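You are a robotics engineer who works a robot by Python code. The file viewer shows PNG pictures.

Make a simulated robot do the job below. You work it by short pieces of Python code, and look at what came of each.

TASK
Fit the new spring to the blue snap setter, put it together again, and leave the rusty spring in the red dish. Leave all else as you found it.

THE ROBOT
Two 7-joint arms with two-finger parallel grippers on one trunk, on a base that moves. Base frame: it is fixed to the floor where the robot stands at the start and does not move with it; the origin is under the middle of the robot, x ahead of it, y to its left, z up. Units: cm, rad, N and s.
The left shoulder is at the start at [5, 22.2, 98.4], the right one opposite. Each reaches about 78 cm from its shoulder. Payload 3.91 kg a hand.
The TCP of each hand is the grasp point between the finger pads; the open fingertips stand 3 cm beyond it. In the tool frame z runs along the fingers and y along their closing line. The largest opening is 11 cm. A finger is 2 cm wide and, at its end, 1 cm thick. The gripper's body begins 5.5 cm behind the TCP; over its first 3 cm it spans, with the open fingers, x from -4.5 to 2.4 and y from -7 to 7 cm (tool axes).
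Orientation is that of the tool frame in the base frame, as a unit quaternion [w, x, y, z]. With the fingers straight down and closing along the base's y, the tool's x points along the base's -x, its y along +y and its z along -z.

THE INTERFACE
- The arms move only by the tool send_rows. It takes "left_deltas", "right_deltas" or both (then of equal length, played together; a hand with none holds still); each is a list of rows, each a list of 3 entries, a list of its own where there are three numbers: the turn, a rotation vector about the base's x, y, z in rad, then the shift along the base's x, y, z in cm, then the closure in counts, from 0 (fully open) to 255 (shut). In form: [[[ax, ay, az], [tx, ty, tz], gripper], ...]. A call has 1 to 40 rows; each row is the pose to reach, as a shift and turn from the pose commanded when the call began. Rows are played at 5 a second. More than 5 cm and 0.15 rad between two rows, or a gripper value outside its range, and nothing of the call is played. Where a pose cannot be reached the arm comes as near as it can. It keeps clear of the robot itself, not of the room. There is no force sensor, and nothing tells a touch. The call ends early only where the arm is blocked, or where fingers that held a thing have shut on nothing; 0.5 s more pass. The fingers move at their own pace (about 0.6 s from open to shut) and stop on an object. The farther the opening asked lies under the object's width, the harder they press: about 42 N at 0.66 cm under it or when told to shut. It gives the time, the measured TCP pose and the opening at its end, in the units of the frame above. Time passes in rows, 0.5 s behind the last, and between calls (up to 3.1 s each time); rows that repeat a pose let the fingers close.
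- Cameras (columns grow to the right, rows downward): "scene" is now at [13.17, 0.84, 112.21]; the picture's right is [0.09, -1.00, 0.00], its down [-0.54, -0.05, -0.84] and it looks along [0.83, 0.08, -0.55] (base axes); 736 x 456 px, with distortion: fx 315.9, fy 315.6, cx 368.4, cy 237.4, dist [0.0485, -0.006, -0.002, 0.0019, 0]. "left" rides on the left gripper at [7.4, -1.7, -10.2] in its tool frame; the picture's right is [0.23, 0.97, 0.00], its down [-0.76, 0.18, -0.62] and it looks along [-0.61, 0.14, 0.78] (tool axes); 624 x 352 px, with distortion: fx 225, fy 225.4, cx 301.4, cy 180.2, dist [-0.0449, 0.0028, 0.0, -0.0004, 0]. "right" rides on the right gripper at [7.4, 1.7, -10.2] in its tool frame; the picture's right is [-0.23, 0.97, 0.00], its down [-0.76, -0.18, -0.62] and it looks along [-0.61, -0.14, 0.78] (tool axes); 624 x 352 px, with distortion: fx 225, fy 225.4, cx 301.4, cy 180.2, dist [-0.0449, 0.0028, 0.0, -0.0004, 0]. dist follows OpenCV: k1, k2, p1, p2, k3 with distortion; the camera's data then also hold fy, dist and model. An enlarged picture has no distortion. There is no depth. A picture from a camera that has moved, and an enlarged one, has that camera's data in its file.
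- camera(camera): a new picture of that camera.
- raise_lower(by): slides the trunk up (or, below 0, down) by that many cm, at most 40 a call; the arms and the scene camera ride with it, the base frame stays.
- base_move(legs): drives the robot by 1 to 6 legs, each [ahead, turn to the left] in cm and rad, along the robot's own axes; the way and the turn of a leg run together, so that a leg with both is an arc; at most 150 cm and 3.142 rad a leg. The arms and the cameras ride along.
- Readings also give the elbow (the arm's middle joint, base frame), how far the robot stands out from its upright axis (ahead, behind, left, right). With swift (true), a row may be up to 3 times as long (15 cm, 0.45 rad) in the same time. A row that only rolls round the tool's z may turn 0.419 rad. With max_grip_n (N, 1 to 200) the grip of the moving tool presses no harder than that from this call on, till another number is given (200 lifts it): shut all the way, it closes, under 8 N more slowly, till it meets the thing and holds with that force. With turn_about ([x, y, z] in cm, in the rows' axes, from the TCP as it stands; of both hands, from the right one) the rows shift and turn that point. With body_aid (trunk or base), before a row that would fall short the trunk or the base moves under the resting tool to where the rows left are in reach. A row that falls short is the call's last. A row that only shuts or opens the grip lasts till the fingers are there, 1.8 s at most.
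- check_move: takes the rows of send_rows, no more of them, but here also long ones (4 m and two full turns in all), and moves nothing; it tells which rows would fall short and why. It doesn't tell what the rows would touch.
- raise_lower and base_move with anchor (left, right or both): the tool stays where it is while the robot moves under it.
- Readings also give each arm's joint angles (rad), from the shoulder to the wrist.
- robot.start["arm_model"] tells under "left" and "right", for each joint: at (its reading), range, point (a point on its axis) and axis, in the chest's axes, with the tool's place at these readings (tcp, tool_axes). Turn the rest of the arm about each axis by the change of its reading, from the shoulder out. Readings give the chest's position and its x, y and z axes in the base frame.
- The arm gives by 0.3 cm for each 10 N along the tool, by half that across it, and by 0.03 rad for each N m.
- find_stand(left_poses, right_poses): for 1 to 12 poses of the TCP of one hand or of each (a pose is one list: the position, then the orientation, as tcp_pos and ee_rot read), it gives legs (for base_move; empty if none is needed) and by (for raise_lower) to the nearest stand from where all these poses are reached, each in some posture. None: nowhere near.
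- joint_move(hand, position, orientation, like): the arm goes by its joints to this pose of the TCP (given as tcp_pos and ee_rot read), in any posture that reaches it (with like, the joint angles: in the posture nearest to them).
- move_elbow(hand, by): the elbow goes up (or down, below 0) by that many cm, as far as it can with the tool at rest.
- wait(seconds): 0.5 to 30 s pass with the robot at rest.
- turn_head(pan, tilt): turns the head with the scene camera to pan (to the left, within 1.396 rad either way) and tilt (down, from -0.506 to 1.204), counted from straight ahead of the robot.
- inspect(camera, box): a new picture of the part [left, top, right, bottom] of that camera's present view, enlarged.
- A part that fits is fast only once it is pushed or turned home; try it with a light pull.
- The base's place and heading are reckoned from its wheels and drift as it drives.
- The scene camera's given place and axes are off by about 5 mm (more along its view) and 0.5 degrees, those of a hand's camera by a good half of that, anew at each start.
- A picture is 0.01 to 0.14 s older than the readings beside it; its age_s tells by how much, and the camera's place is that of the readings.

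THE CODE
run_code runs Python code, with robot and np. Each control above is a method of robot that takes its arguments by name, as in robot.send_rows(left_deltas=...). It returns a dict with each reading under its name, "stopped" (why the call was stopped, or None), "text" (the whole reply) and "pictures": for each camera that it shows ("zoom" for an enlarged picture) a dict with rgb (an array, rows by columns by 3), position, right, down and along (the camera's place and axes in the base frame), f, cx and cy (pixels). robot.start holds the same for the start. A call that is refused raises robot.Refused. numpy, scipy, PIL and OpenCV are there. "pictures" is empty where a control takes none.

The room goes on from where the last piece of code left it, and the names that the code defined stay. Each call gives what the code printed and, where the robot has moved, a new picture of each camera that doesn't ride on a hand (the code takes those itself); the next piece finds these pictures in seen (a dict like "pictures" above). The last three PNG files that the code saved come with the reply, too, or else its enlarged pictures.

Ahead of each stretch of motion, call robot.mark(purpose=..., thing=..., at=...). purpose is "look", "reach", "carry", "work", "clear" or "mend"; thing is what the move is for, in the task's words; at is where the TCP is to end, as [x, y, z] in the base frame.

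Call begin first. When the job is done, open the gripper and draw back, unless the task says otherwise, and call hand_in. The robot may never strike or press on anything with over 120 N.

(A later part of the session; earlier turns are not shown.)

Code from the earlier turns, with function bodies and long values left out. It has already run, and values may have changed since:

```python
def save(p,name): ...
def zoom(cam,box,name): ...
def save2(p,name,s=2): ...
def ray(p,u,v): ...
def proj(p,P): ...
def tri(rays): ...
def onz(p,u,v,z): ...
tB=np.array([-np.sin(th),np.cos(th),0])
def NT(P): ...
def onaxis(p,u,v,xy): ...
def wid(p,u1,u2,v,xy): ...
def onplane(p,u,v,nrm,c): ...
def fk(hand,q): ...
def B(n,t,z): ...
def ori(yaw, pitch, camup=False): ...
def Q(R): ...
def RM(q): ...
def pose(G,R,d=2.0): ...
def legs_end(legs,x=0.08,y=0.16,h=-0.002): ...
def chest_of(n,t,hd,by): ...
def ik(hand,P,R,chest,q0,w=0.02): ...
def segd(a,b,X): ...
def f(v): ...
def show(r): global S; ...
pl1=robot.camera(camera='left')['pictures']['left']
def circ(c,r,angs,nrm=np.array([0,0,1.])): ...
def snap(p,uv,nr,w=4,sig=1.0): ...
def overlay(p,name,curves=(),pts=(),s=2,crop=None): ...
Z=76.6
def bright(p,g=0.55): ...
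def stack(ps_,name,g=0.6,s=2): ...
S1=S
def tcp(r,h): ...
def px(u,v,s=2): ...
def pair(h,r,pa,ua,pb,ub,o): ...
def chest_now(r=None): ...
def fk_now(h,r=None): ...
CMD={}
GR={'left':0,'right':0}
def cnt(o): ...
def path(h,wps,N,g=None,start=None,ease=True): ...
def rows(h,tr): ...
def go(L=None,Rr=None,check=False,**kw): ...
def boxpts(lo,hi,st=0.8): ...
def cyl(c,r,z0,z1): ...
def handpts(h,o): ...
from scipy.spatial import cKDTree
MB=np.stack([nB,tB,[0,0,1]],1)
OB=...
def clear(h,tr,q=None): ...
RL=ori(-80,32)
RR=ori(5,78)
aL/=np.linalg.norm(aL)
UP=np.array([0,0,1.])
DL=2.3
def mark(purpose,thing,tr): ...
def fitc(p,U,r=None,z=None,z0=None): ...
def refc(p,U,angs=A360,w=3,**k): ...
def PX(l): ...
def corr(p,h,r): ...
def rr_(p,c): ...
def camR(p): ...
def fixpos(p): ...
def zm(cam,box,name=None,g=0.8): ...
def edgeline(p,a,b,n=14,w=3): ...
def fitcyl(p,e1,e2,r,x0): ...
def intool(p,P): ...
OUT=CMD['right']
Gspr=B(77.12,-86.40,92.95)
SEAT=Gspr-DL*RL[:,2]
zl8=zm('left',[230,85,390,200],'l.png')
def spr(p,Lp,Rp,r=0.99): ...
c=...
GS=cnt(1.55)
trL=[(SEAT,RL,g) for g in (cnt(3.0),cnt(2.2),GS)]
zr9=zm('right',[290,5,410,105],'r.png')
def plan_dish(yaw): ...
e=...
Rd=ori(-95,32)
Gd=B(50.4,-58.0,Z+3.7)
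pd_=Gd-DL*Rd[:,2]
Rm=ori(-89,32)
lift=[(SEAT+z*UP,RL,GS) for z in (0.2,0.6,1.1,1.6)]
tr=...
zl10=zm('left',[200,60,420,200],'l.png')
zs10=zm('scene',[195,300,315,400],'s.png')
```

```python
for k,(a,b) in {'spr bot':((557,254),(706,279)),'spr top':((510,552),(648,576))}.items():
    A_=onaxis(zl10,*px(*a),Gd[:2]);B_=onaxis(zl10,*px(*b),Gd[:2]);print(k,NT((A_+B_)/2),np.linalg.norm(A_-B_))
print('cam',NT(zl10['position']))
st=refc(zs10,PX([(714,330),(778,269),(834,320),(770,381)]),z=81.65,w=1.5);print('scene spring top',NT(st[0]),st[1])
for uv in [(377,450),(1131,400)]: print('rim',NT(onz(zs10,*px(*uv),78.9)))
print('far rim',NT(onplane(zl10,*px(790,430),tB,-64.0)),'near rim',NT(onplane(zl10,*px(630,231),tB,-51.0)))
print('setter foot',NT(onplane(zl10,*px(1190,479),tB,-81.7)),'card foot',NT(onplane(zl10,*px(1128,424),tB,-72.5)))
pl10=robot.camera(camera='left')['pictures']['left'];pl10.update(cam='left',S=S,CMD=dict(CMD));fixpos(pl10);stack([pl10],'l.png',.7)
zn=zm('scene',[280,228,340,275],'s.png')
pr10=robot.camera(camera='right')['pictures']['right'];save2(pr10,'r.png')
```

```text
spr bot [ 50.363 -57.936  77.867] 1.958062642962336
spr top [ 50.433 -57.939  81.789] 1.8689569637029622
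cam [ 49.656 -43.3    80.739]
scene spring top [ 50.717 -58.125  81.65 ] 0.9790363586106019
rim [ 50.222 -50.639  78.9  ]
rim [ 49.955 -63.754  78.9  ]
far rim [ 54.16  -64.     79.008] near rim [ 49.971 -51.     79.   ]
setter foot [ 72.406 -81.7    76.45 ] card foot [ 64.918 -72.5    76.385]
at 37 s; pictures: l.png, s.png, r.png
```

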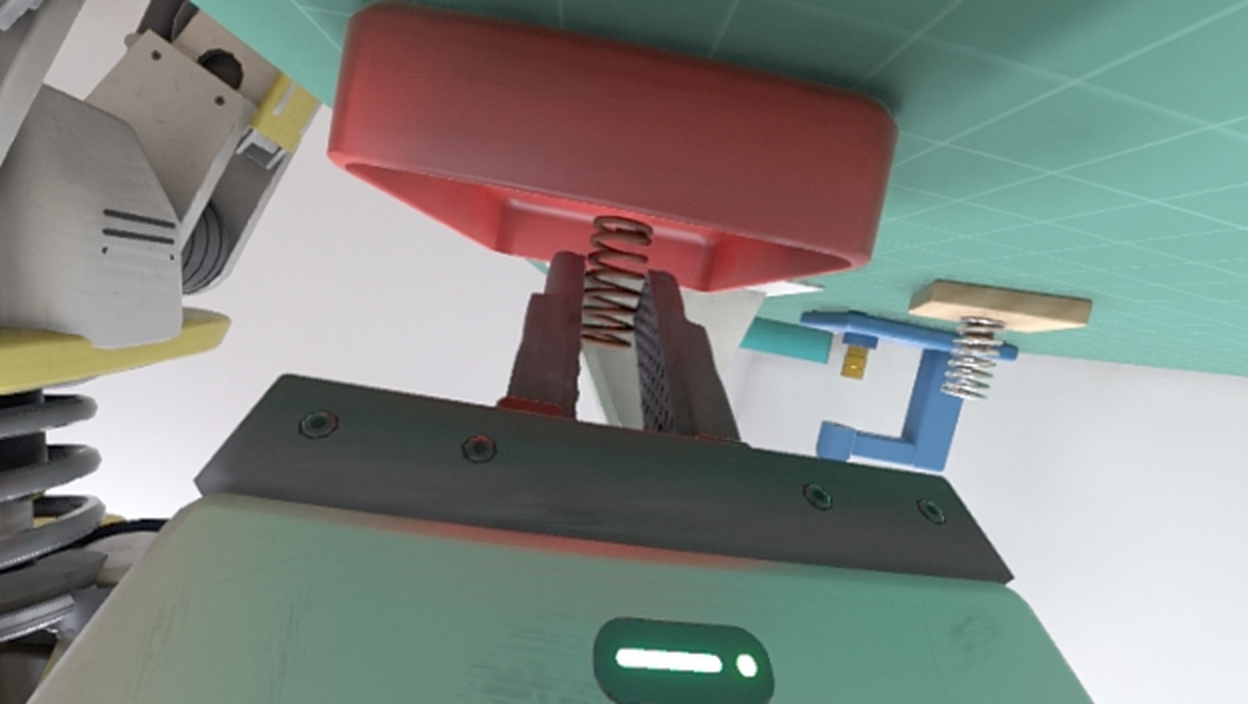

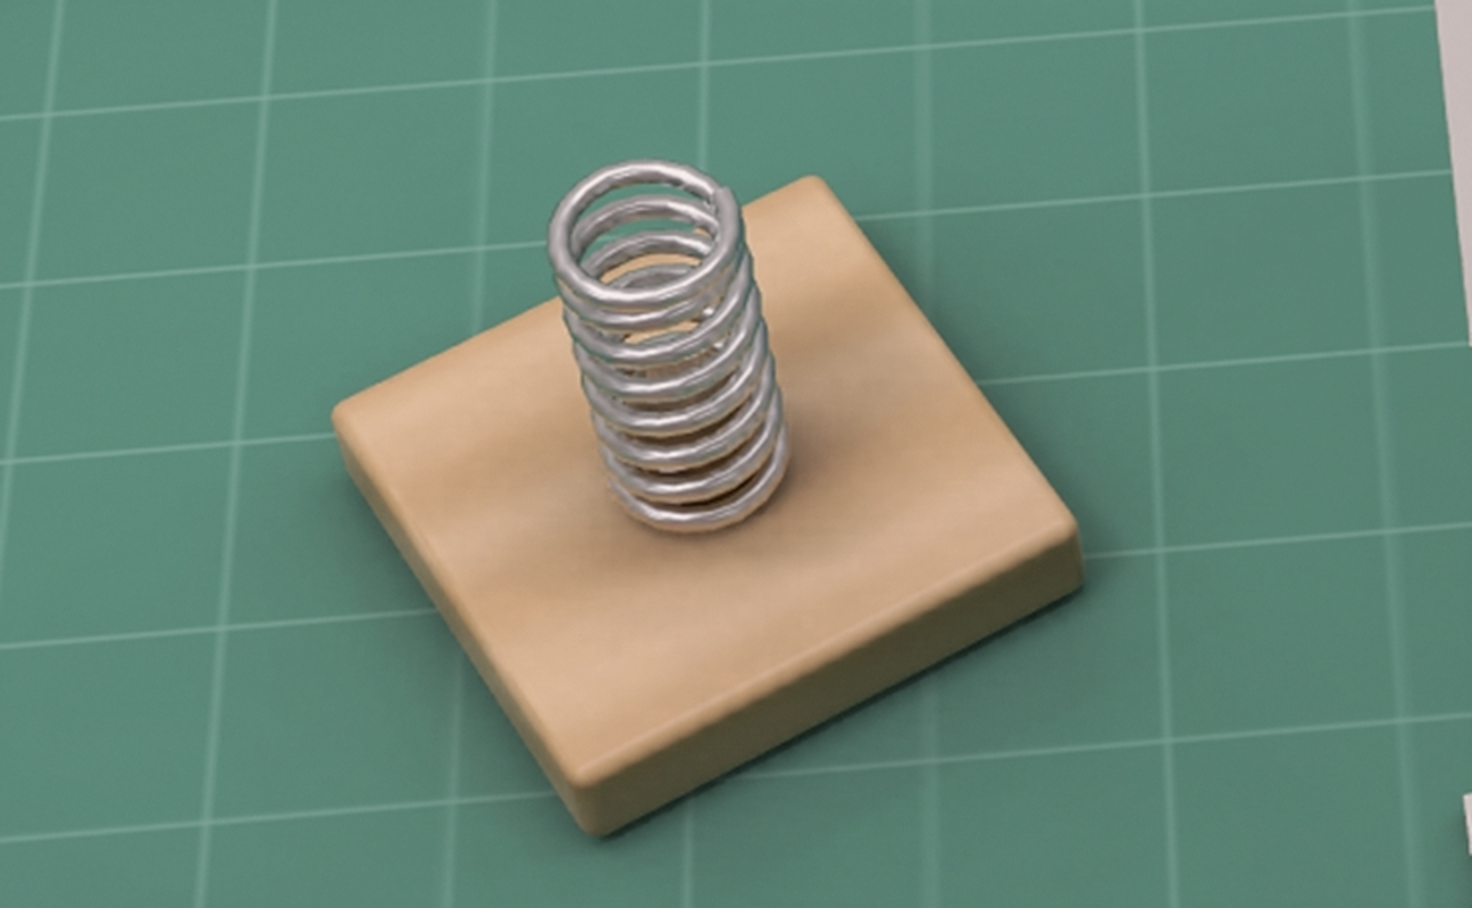

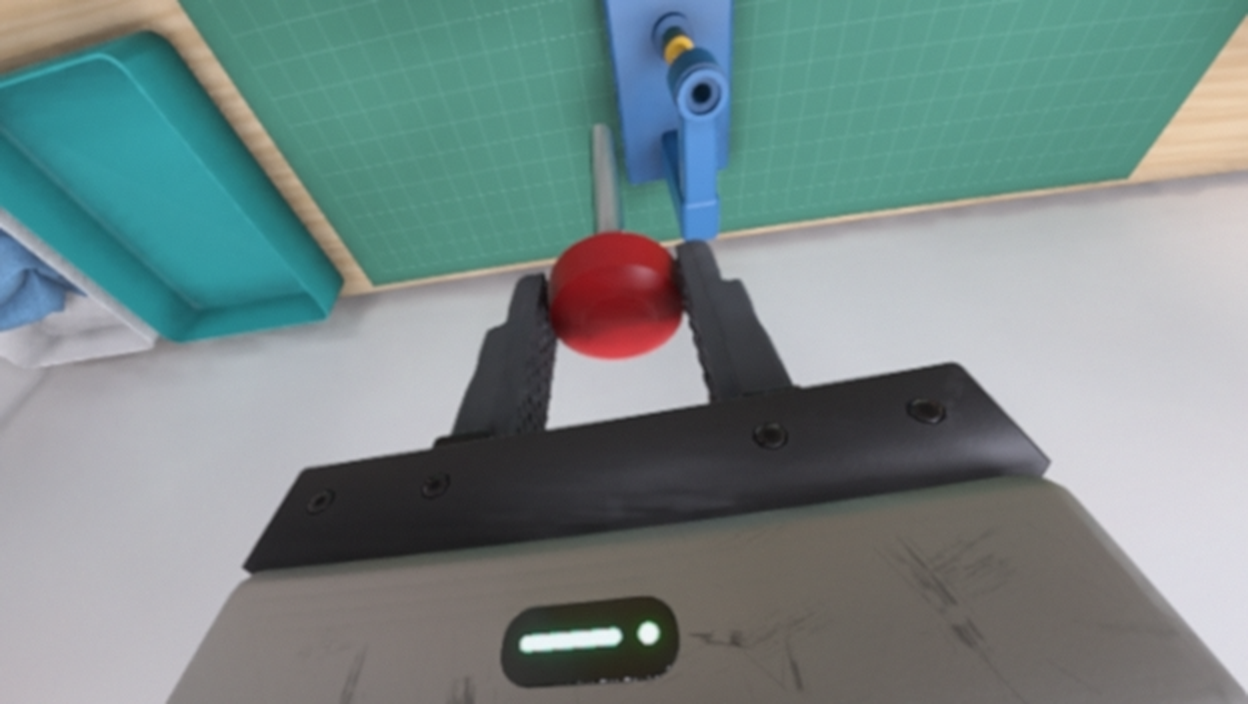

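```python
print('dish bottom edge',NT(onplane(pl10,*px(650,49),tB,-51.0)))
print('floor at far wall',NT(onplane(zl10,*px(480,238),tB,-63.3)))
zl10b=zm('left',[450,135,550,205],'l.png')
n1=refc(zn,PX([(548,240),(645,158),(743,220),(640,308)]),z=81.6,w=1.5);print('scene new top',NT(n1[0]),n1[1])
P,e=tri([rr_(zn,n1[0]),ray(pl10,*px(964,394)),ray(corr(pl1,'left',S1),*px(546,134))]);print(NT(P),e)
```

```text
dish bottom edge [ 49.894 -51.     76.385]
floor at far wall [ 47.91  -63.3    76.866]
scene new top [ 69.329 -64.422  81.6  ] 0.9663271347282746
[ 69.431 -64.605  81.322] [0.24117408340045834, 0.10037097433004576, 0.24998114093531323]
at 37 s; pictures: l.png
```

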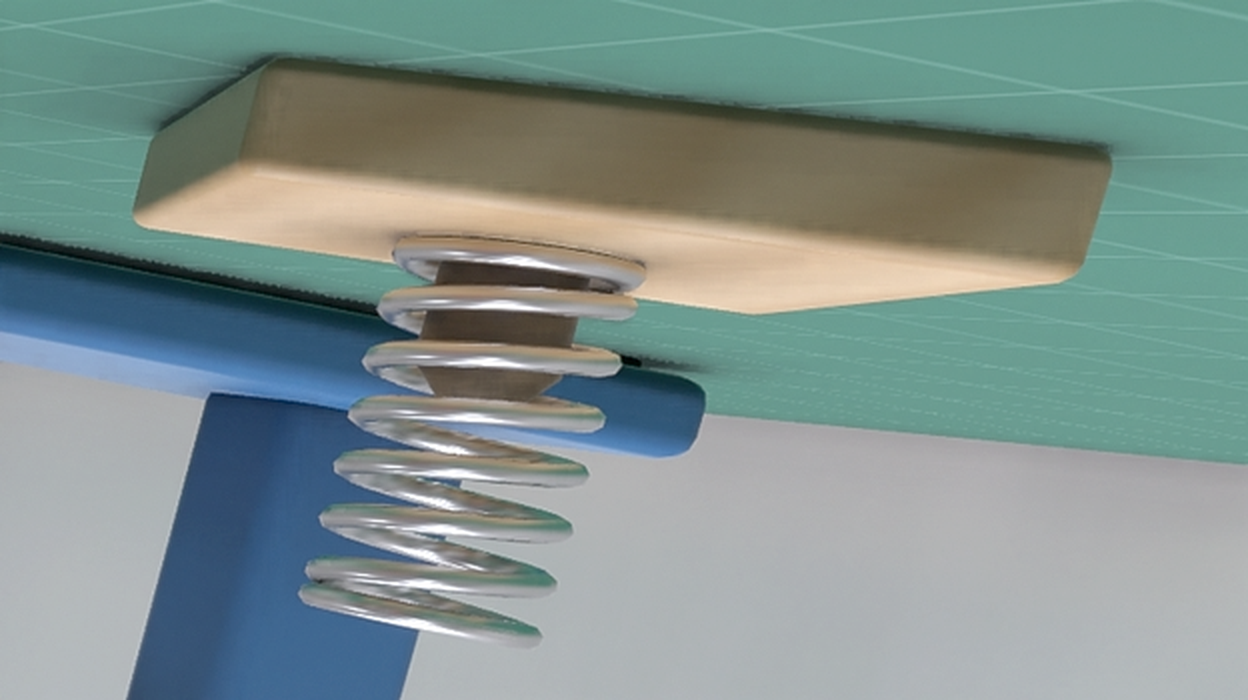

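```python
xy=B(69.35,-64.55,0)[:2]
for k,(a,b) in {'spr bot':((393,252),(647,274)),'spr top':((298,604),(540,648))}.items():
    A_=onaxis(zl10b,*px(*a),xy);B_=onaxis(zl10b,*px(*b),xy);print(k,NT((A_+B_)/2),np.linalg.norm(A_-B_))
pdn=pd_-1.0*UP
OB['rusty']=cyl((50.4,-58),1,76.7,80.8)
d_=boxpts([44.9,-64.2,Z],[55.3,-50.5,79.0],.4);OB['dish']=d_[(np.abs(d_[:,0]-50.1)>5.1)|(np.abs(d_[:,1]+57.35)>6.8)]
OB['block']=cyl((69.35,-64.55),4.2,76.4,77.5);OB['newspring']=cyl((69.35,-64.55),1,77.5,81.6)
TR={k:cKDTree(v@MB.T) for k,v in OB.items()}
Gn=B(69.35,-64.55,80.05)
for yaw in (-80,-70):
    Rn=ori(yaw,32);pn=Gn-DL*Rn[:,2];Rm=ori((yaw-95)/2,32)
    g0=GR['left'];GR['left']=cnt(4.0)
    tr=path('left',[(pdn+4*UP,Rd),(B(59,-61.5,85.3)-DL*Rm[:,2],Rm),(pn+4*UP,Rn),(pn+0.8*UP,Rn)],15,start=(pdn,Rd));GR['left']=g0
    clear('left',tr);go(tr,check=True)
```

```text
spr bot [ 69.356 -64.497  77.493] 1.9997745096112616
spr top [ 69.377 -64.478  81.351] 1.9888400748677186
left {'card': (7.7, 'fing', 14), 'newspring': (1.0, 'fing', 13), 'block': (2.4, 'fing', 14), 'dish': (1.9, 'fing', 0), 'machine': (2.7, 'fore', 10), 'rusty': (1.0, 'fing', 0), 'mat': (1.9, 'cam', 0)} reach 47.5 err 0.0 q [ 0.65  0.86 -1.07  1.39  2.15 -0.71 -1.43]
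every row is in reach
left {'card': (7.4, 'fing', 14), 'newspring': (1.0, 'fing', 13), 'block': (2.4, 'fing', 14), 'dish': (1.8, 'fing', 0), 'machine': (3.6, 'fore', 10), 'rusty': (1.0, 'fing', 0), 'mat': (1.9, 'cam', 0)} reach 45.0 err 0.0 q [ 0.62  0.93 -1.12  1.53  2.06 -0.47 -1.23]
every row is in reach
at 37 s; pictures: scene
```

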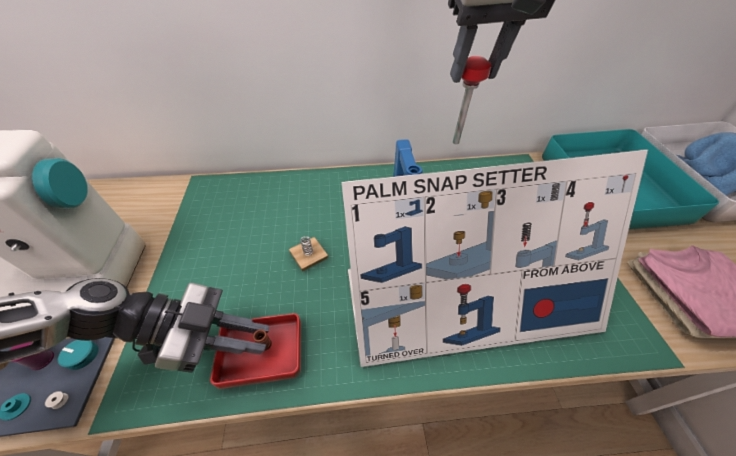

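```python
tr0=path('left',[(pdn,Rd)],4)+[(pdn,Rd,g) for g in (GS,cnt(2.3),cnt(3.2),cnt(4.0))]
mark('carry','rusty spring to the red dish',tr0)
S11=go(tr0)
zs11=zm('scene',[195,300,315,400])
Gn=B(69.36,-64.5,79.95);pn=Gn-DL*RL[:,2];Rm=ori(-87,32)
tr=path('left',[(pdn+4*UP,Rd),(B(59,-61.5,85.3)-DL*Rm[:,2],Rm),(pn+4*UP,RL),(pn,RL)],17)
mark('reach','new spring',tr)
S12=go(tr)
zl12=zm('left',[230,85,390,200],'l.png');zs12=zm('scene',[270,218,350,280],'s.png');zs12b=zm('scene',[195,300,315,400],'a.png')
```

```text
t 38.7 stopped None
  left NT [ 50.5  -56.07  80.5 ] xyz [75.42, -2.49, 80.5] open 4.05 q [ 0.24  1.25 -1.04  1.82  2.39 -0.68 -1.89] elbow [ 35.2 -24.2 107.9]
  right NT [ 75.35 -92.92 111.11] xyz [119.2, -10.14, 111.11] open 4.25 q [ 1.77  0.27 -1.52  0.96 -1.57  1.57 -2.72] elbow [  46.  -105.8  124.1]
  chest [64.11, -36.94, 118.27]
   left read-cmd [-0.07 -0.01 -0.02] fk-cmd [-0.04 -0.05 -0.01] rot [-0.004 -0.003  0.006]
   right read-cmd [0.02 0.09 0.05] fk-cmd [0.04 0.1  0.08] rot [-0.003 -0.002 -0.   ]
t 42.6 stopped None
  left NT [ 69.16 -62.5   81.24] xyz [92.99, 6.49, 81.24] open 4.05 q [ 0.63  0.84 -1.05  1.35  2.17 -0.73 -1.48] elbow [ 43.3 -32.4 101.5]
  right NT [ 75.35 -92.92 111.11] xyz [119.2, -10.14, 111.11] open 4.25 q [ 1.77  0.27 -1.52  0.96 -1.56  1.57 -2.72] elbow [  46.  -105.8  124.1]
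  chest [64.11, -36.94, 118.22]
   left read-cmd [0.13 0.08 0.07] fk-cmd [0.08 0.09 0.03] rot [-0.006  0.    -0.002]
   right read-cmd [0.02 0.09 0.05] fk-cmd [0.02 0.09 0.14] rot [-0.003 -0.002 -0.   ]
at 43 s; pictures: scene, l.png, s.png, a.png
```

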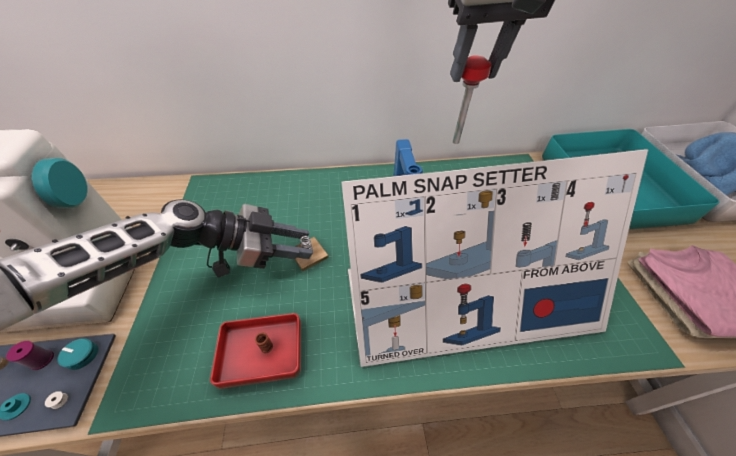

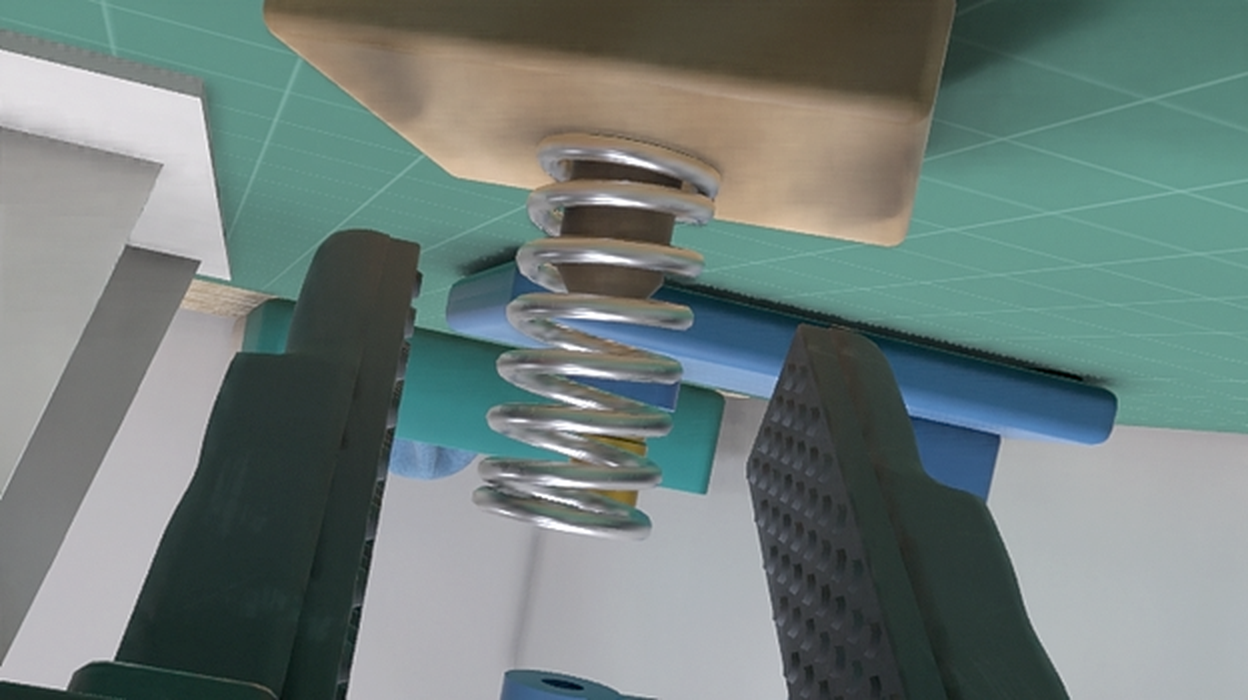

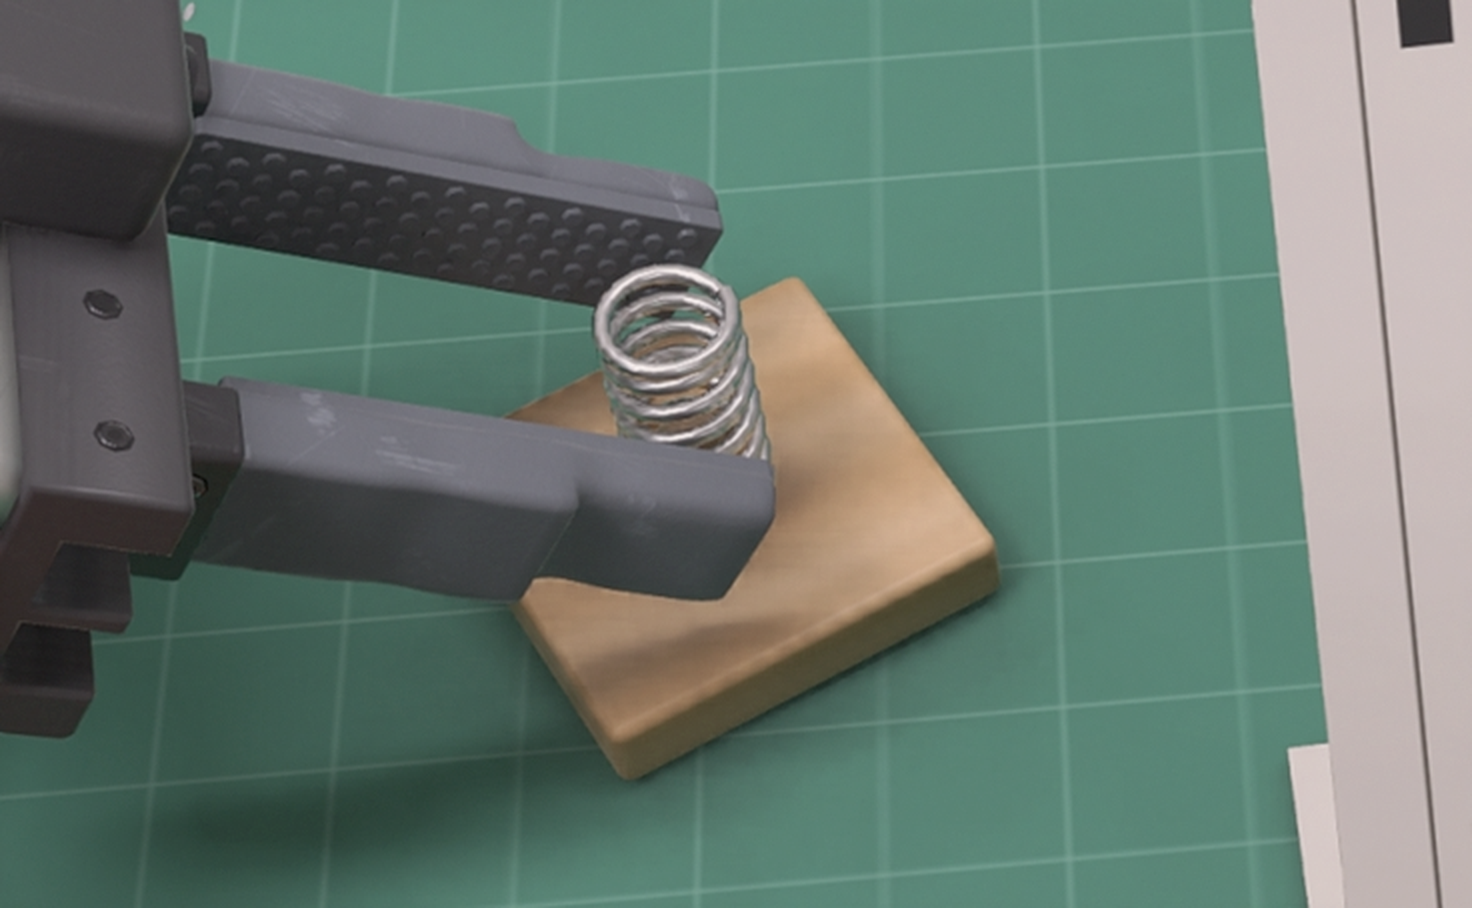

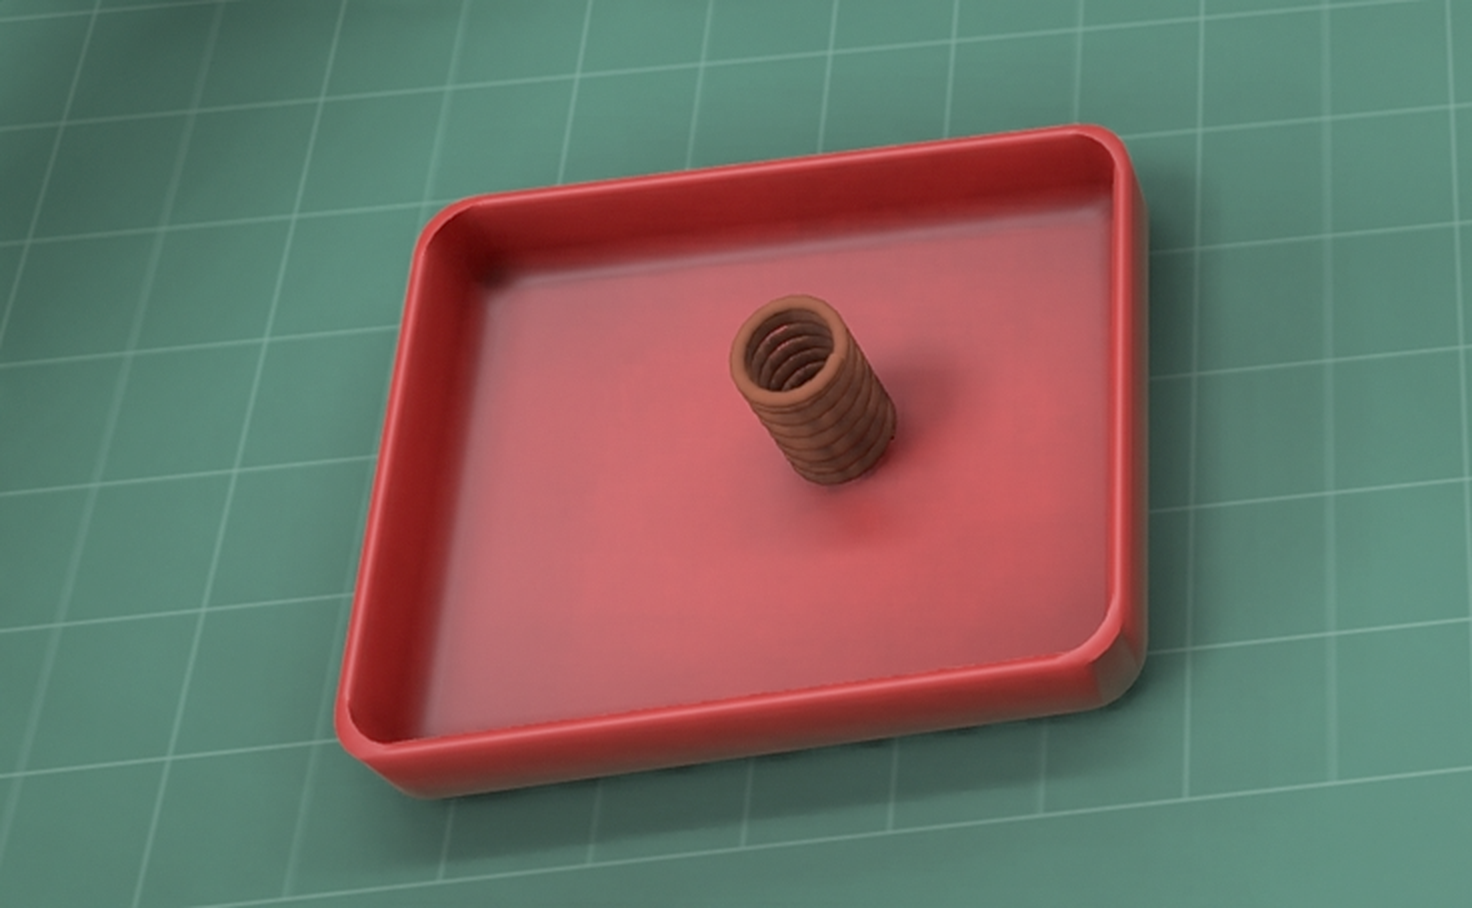

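```python
c,e=spr(zl12,[(527,206),(517,261),(506,315),(496,368),(486,419),(477,470),(472,496)],[(705,263),(694,318),(684,372),(673,424),(662,476),(652,528)])
c[2]=onaxis(zl12,*px(561,524),c[:2])[2];print('spring top',NT(c),e,intool(zl12,c))
pn=pn-0.09*RL[:,1]-0.06*UP
tr0=[(pn,RL,g) for g in (cnt(3.0),cnt(2.2),GS)]
mark('reach','new spring',tr0)
S13=go(tr0)
assert 1.8<S13['left_opening']<2.1
lift=[(pn+z*UP,RL,GS) for z in (0.25,0.8,1.6,2.6)]
tr=path('left',[(B(72.3,-71.5,89.5)-DL*RL[:,2],RL),(SEAT+2.3*UP-4.2*aL,RL),(SEAT+2.1*UP-0.6*aL,RL),(SEAT+0.9*UP,RL)],14,start=(pn+2.6*UP,RL))
mark('carry','new spring to its seat',SEAT)
S14=go(lift+tr)
zl14=zm('left',[230,85,390,200]);zl14b=zm('left',[260,85,370,150],'l.png'); zr14=zm('right',[290,5,410,105],'r.png');zs14=zm('scene',[385,122,450,185],'s.png')
```

```text
spring top [ 69.257 -64.538  81.369] 0.004439367974797435 [-1.205 -0.105  1.572]
t 43.7 stopped None
  left NT [ 69.07 -62.56  81.1 ] xyz [92.97, 6.39, 81.1] open 1.89 q [ 0.64  0.85 -1.06  1.36  2.15 -0.72 -1.46] elbow [ 43.5 -32.6 101.8]
  right NT [ 75.35 -92.93 111.11] xyz [119.21, -10.14, 111.11] open 4.25 q [ 1.77  0.27 -1.52  0.96 -1.56  1.57 -2.72] elbow [  46.  -105.8  124.1]
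  chest [64.11, -36.93, 118.22]
   left read-cmd [ 0.14  0.04 -0.01] fk-cmd [0.05 0.03 0.01] rot [ 0.002 -0.001 -0.001]
   right read-cmd [0.03 0.08 0.05] fk-cmd [0.03 0.1  0.13] rot [-0.003 -0.002 -0.   ]
t 47.7 stopped None
  left NT [ 76.62 -84.54  95.06] xyz [114.04, -3.41, 95.06] open 1.85 q [ 1.15  0.34 -1.25  1.1   1.84 -0.71 -0.86] elbow [ 54.2 -48.  106.9]
  right NT [ 75.36 -92.92 111.1 ] xyz [119.21, -10.13, 111.1] open 4.25 q [ 1.77  0.27 -1.52  0.96 -1.56  1.57 -2.72] elbow [  46.2 -105.4  123.8]
  chest [64.2, -36.99, 118.03]
   left read-cmd [-0.16 -0.06 -0.01] fk-cmd [-0.03 -0.07 -0.07] rot [-0.003  0.    -0.003]
   right read-cmd [0.04 0.09 0.04] fk-cmd [ 0.04  0.1  -0.06] rot [-0.003 -0.002 -0.   ]
at 48 s; pictures: scene, l.png, r.png, s.png
```

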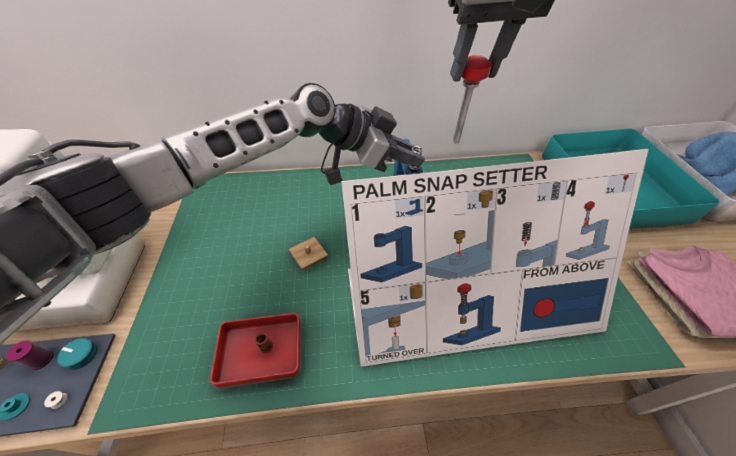

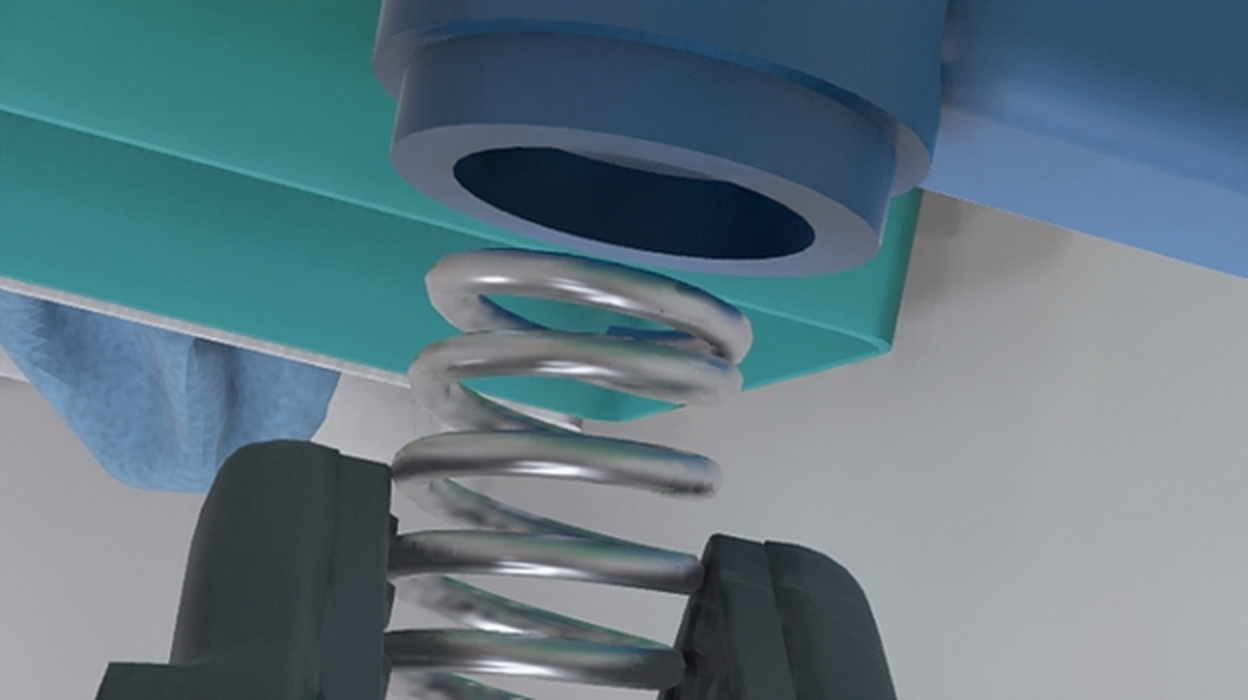

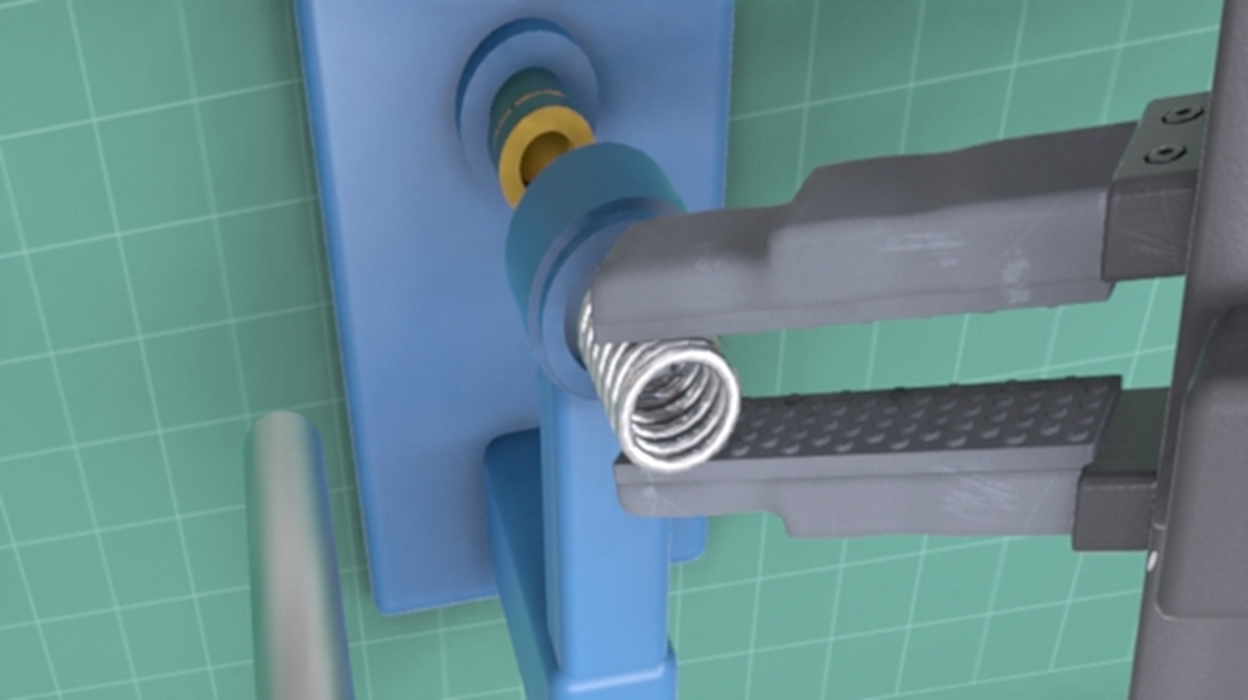

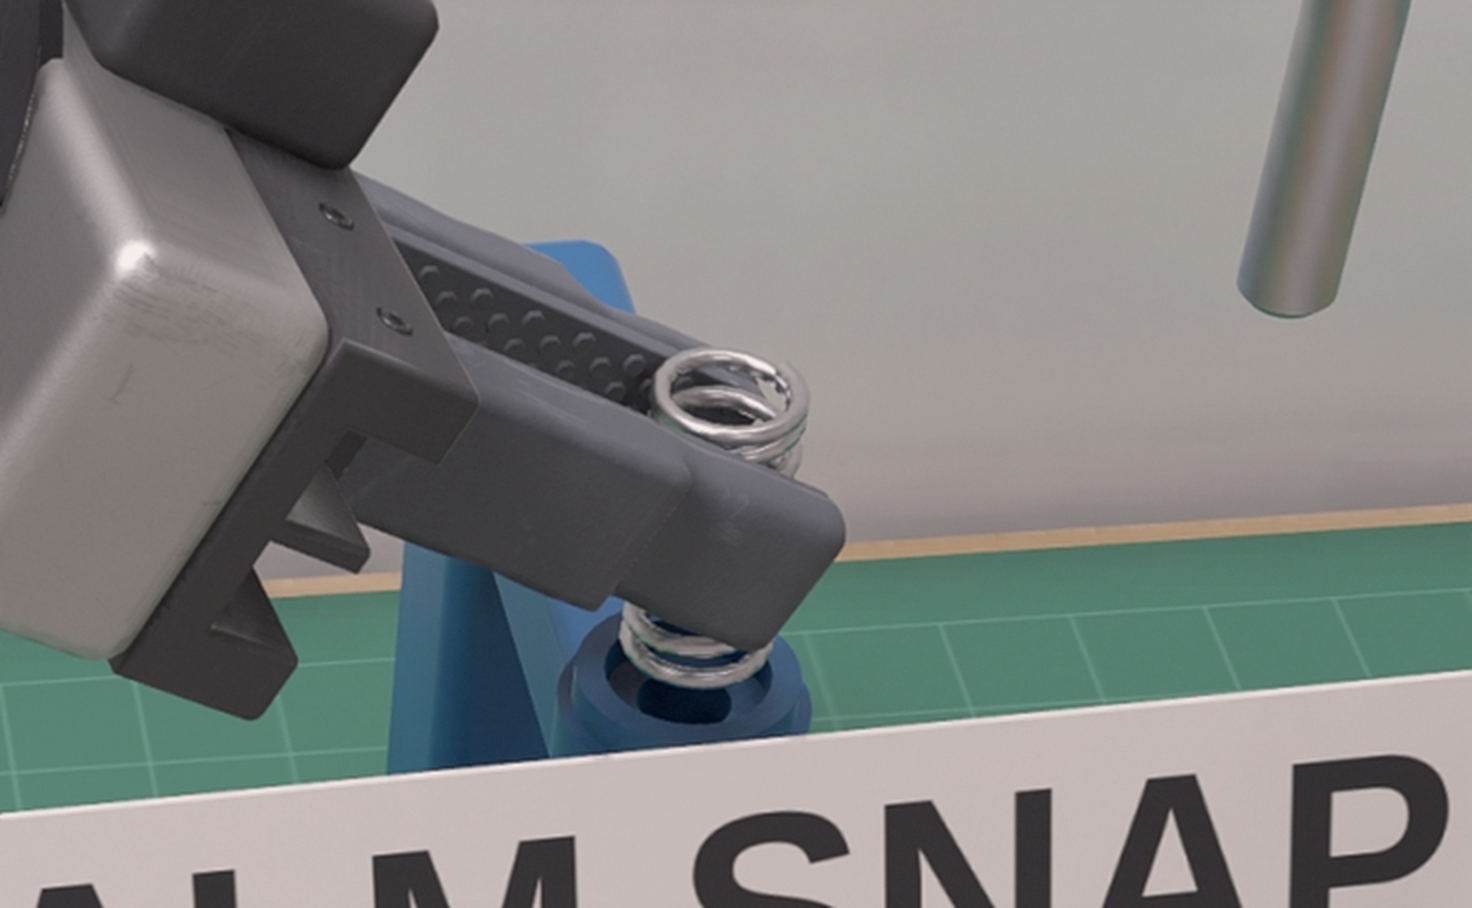

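```python
xy=Gspr[:2]
def lat(p,a,b):
    P=(onaxis(p,*px(*a),xy)+onaxis(p,*px(*b),xy))/2; d=np.r_[xy-p['position'][:2],0];d/=np.linalg.norm(d); return P,np.cross(UP,d)
def offs(items):
    A=[];b_=[]
    for p,ref,obj in items:
        P0,l=lat(p,*ref);P1,_=lat(p,*obj);A.append(l[:2]);b_.append((P1-P0)@l);print(p['cam'],NT(P0),NT(P1),'lat',round(b_[-1],3))
    o=np.r_[np.linalg.lstsq(np.array(A),np.array(b_),rcond=None)[0],0];print('offset NT',NT(o));return o
o=offs([(zl14b,((454,170),(815,237)),((426,277),(752,338))),(zs14,((603,667),(771,680)),((619,632),(771,645)))])
o2=offs([(zs14,((603,667),(771,680)),((651,392),(809,401))),(zl14b,((454,170),(815,237)),((392,466),(713,525)))])
print('R old top',NT(fitc(zr9,PX([(607,405),(672,330),(728,380),(660,457)]),z=94.3)[0]),'new',NT(fitc(zr9,PX([(617,420),(685,345),(740,396),(672,474)]),z=95.15)[0]))
```

```text
left [ 77.191 -86.292  90.864] [ 77.058 -86.349  91.504] lat -0.144
scene [ 77.161 -86.155  91.028] [ 77.155 -86.196  91.598] lat -0.041
offset NT [-0.15  -0.001  0.   ]
scene [ 77.161 -86.155  91.028] [ 77.151 -86.214  95.315] lat -0.059
left [ 77.191 -86.292  90.864] [ 77.062 -86.349  92.629] lat -0.139
offset NT [-0.139 -0.023  0.   ]
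R old top [ 77.124 -86.612  94.3  ] new [ 77.03  -86.616  95.15 ]
at 48 s; pictures: none, as the robot has not moved
```

```python
p0=CMD['left'][0];dn=B(0.14,0.01,0)
tr=[(p0+dn*a-z*UP,RL,GS) for a,z in ((.8,.05),(1,.2),(1,.45),(1,.7),(1,.9),(1,1.03))]
mark('carry','new spring to its seat',tr)
S15=go(tr)
zl15=zm('left',[230,85,390,200],'l.png'); zr15=zm('right',[290,5,410,105],'r.png');zs15=zm('scene',[385,122,450,185])
```

```text
t 49.0 stopped None
  left NT [ 77.01 -84.64  94.02] xyz [114.38, -3.2, 94.02] open 1.85 q [ 1.13  0.32 -1.24  1.06  1.85 -0.72 -0.9 ] elbow [ 54.  -48.  106.3]
  right NT [ 75.35 -92.93 111.11] xyz [119.21, -10.14, 111.11] open 4.25 q [ 1.77  0.27 -1.52  0.96 -1.56  1.57 -2.72] elbow [  46.2 -105.4  123.8]
  chest [64.19, -37.0, 118.03]
   left read-cmd [ 0.08 -0.17 -0.02] fk-cmd [ 0.04 -0.07 -0.  ] rot [-0.003  0.001  0.001]
   right read-cmd [0.03 0.08 0.05] fk-cmd [ 0.03  0.1  -0.06] rot [-0.003 -0.002 -0.   ]
at 49 s; pictures: scene, l.png, r.png
```

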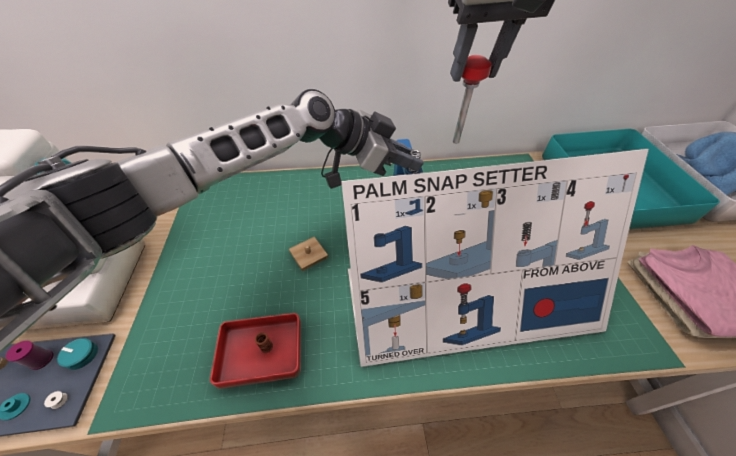

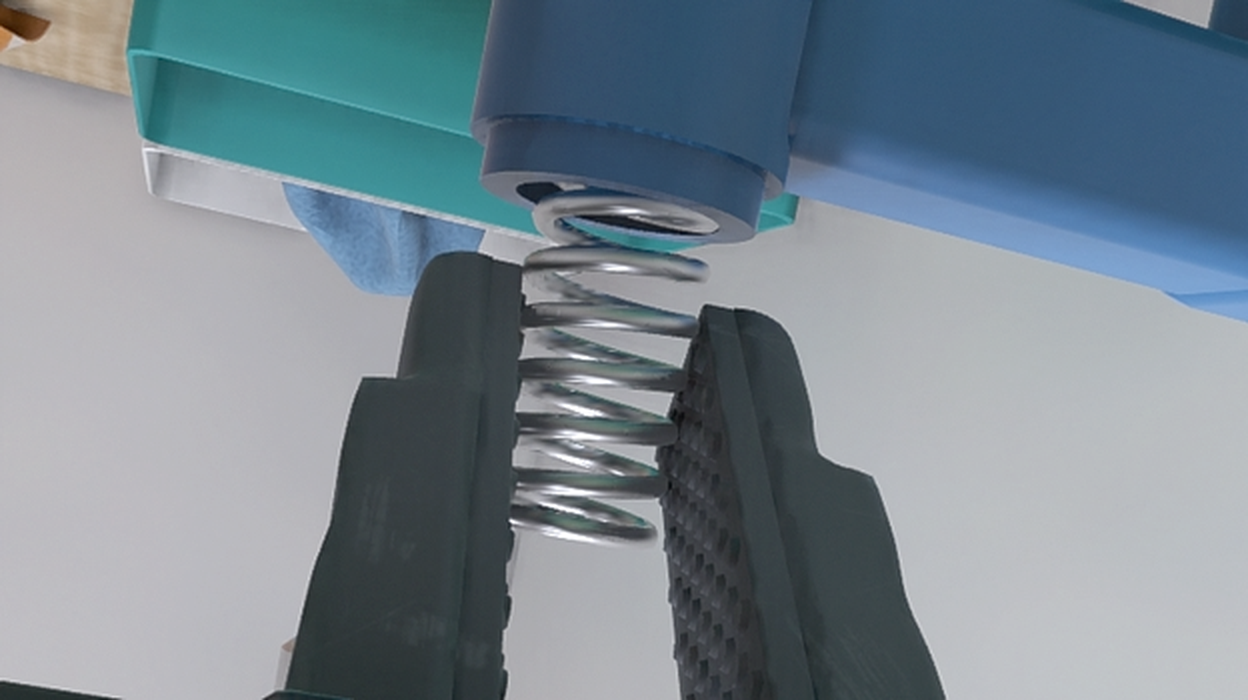

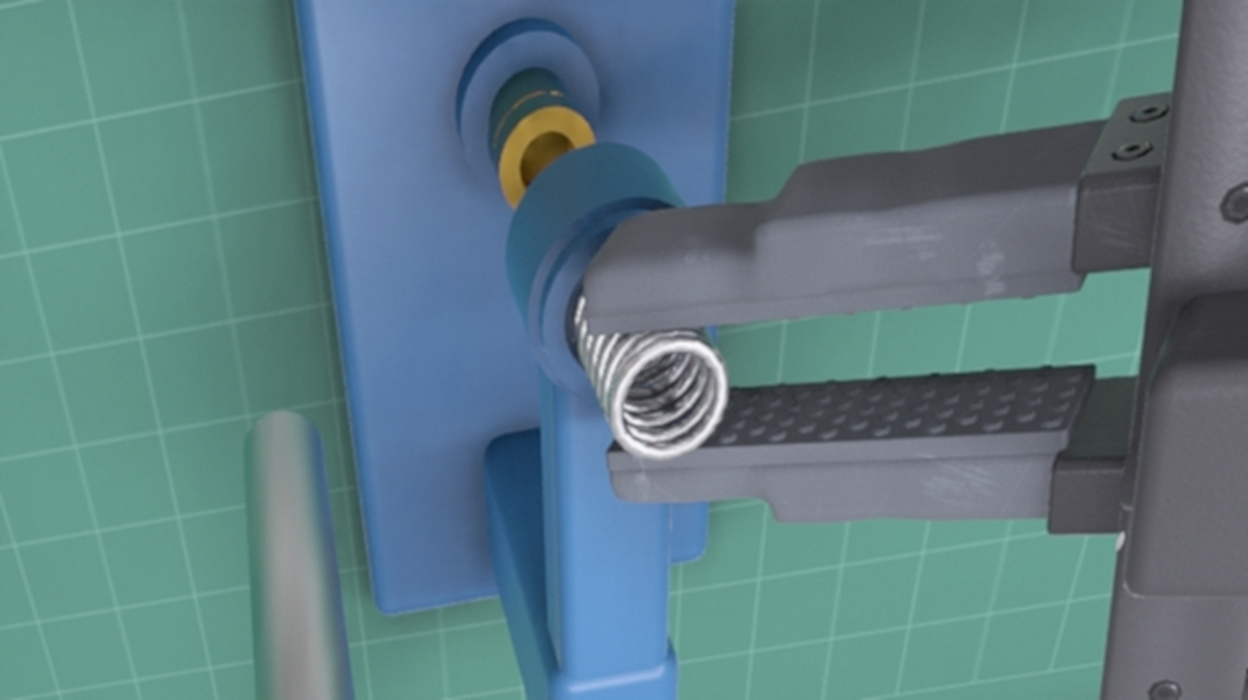

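```python
p0=CMD['left'][0]
rel=[(p0,RL,g) for g in (cnt(2.2),cnt(3.1),cnt(4.0))]
g0=GR['left'];GR['left']=cnt(4.0)
trL=rel+path('left',[(p0-2.6*aL+0.1*UP,RL),(SEAT-4.3*aL-0.6*UP,RL)],7,start=(p0,RL));GR['left']=g0
trR=path('right',[(OUT[0]+B(-0.2,-0.9,0.9),RR),(OUT[0]-0.4*UP,RR)],10)
mark('carry','plunger over the new spring',trR)
S16=go(trL,trR)
zl16=zm('left',[230,100,380,205],'l.png'); zr16=zm('right',[245,35,365,135],'r.png');zs16=zm('scene',[385,122,450,185],'s.png');zs16b=zm('scene',[380,75,460,180])
```

```text
t 51.4 stopped None
  left NT [ 76.16 -80.14  93.54] xyz [110.55, -0.69, 93.54] open 3.96 q [ 1.1   0.46 -1.24  1.2   1.88 -0.71 -0.91] elbow [ 53.2 -44.  106.3]
  right NT [ 76.86 -86.46 109.19] xyz [115.6, -4.57, 109.19] open 4.25 q [ 1.74  0.08 -1.53  0.81 -1.58  1.53 -2.68] elbow [  47.7 -100.1  122.9]
  chest [64.19, -36.99, 118.05]
   left read-cmd [ 0.12  0.11 -0.03] fk-cmd [ 0.13  0.01 -0.05] rot [-0.004  0.001 -0.002]
   right read-cmd [0.04 0.04 0.03] fk-cmd [-0.02 -0.   -0.15] rot [-0.003 -0.002 -0.   ]
at 51 s; pictures: scene, l.png, r.png, s.png
```

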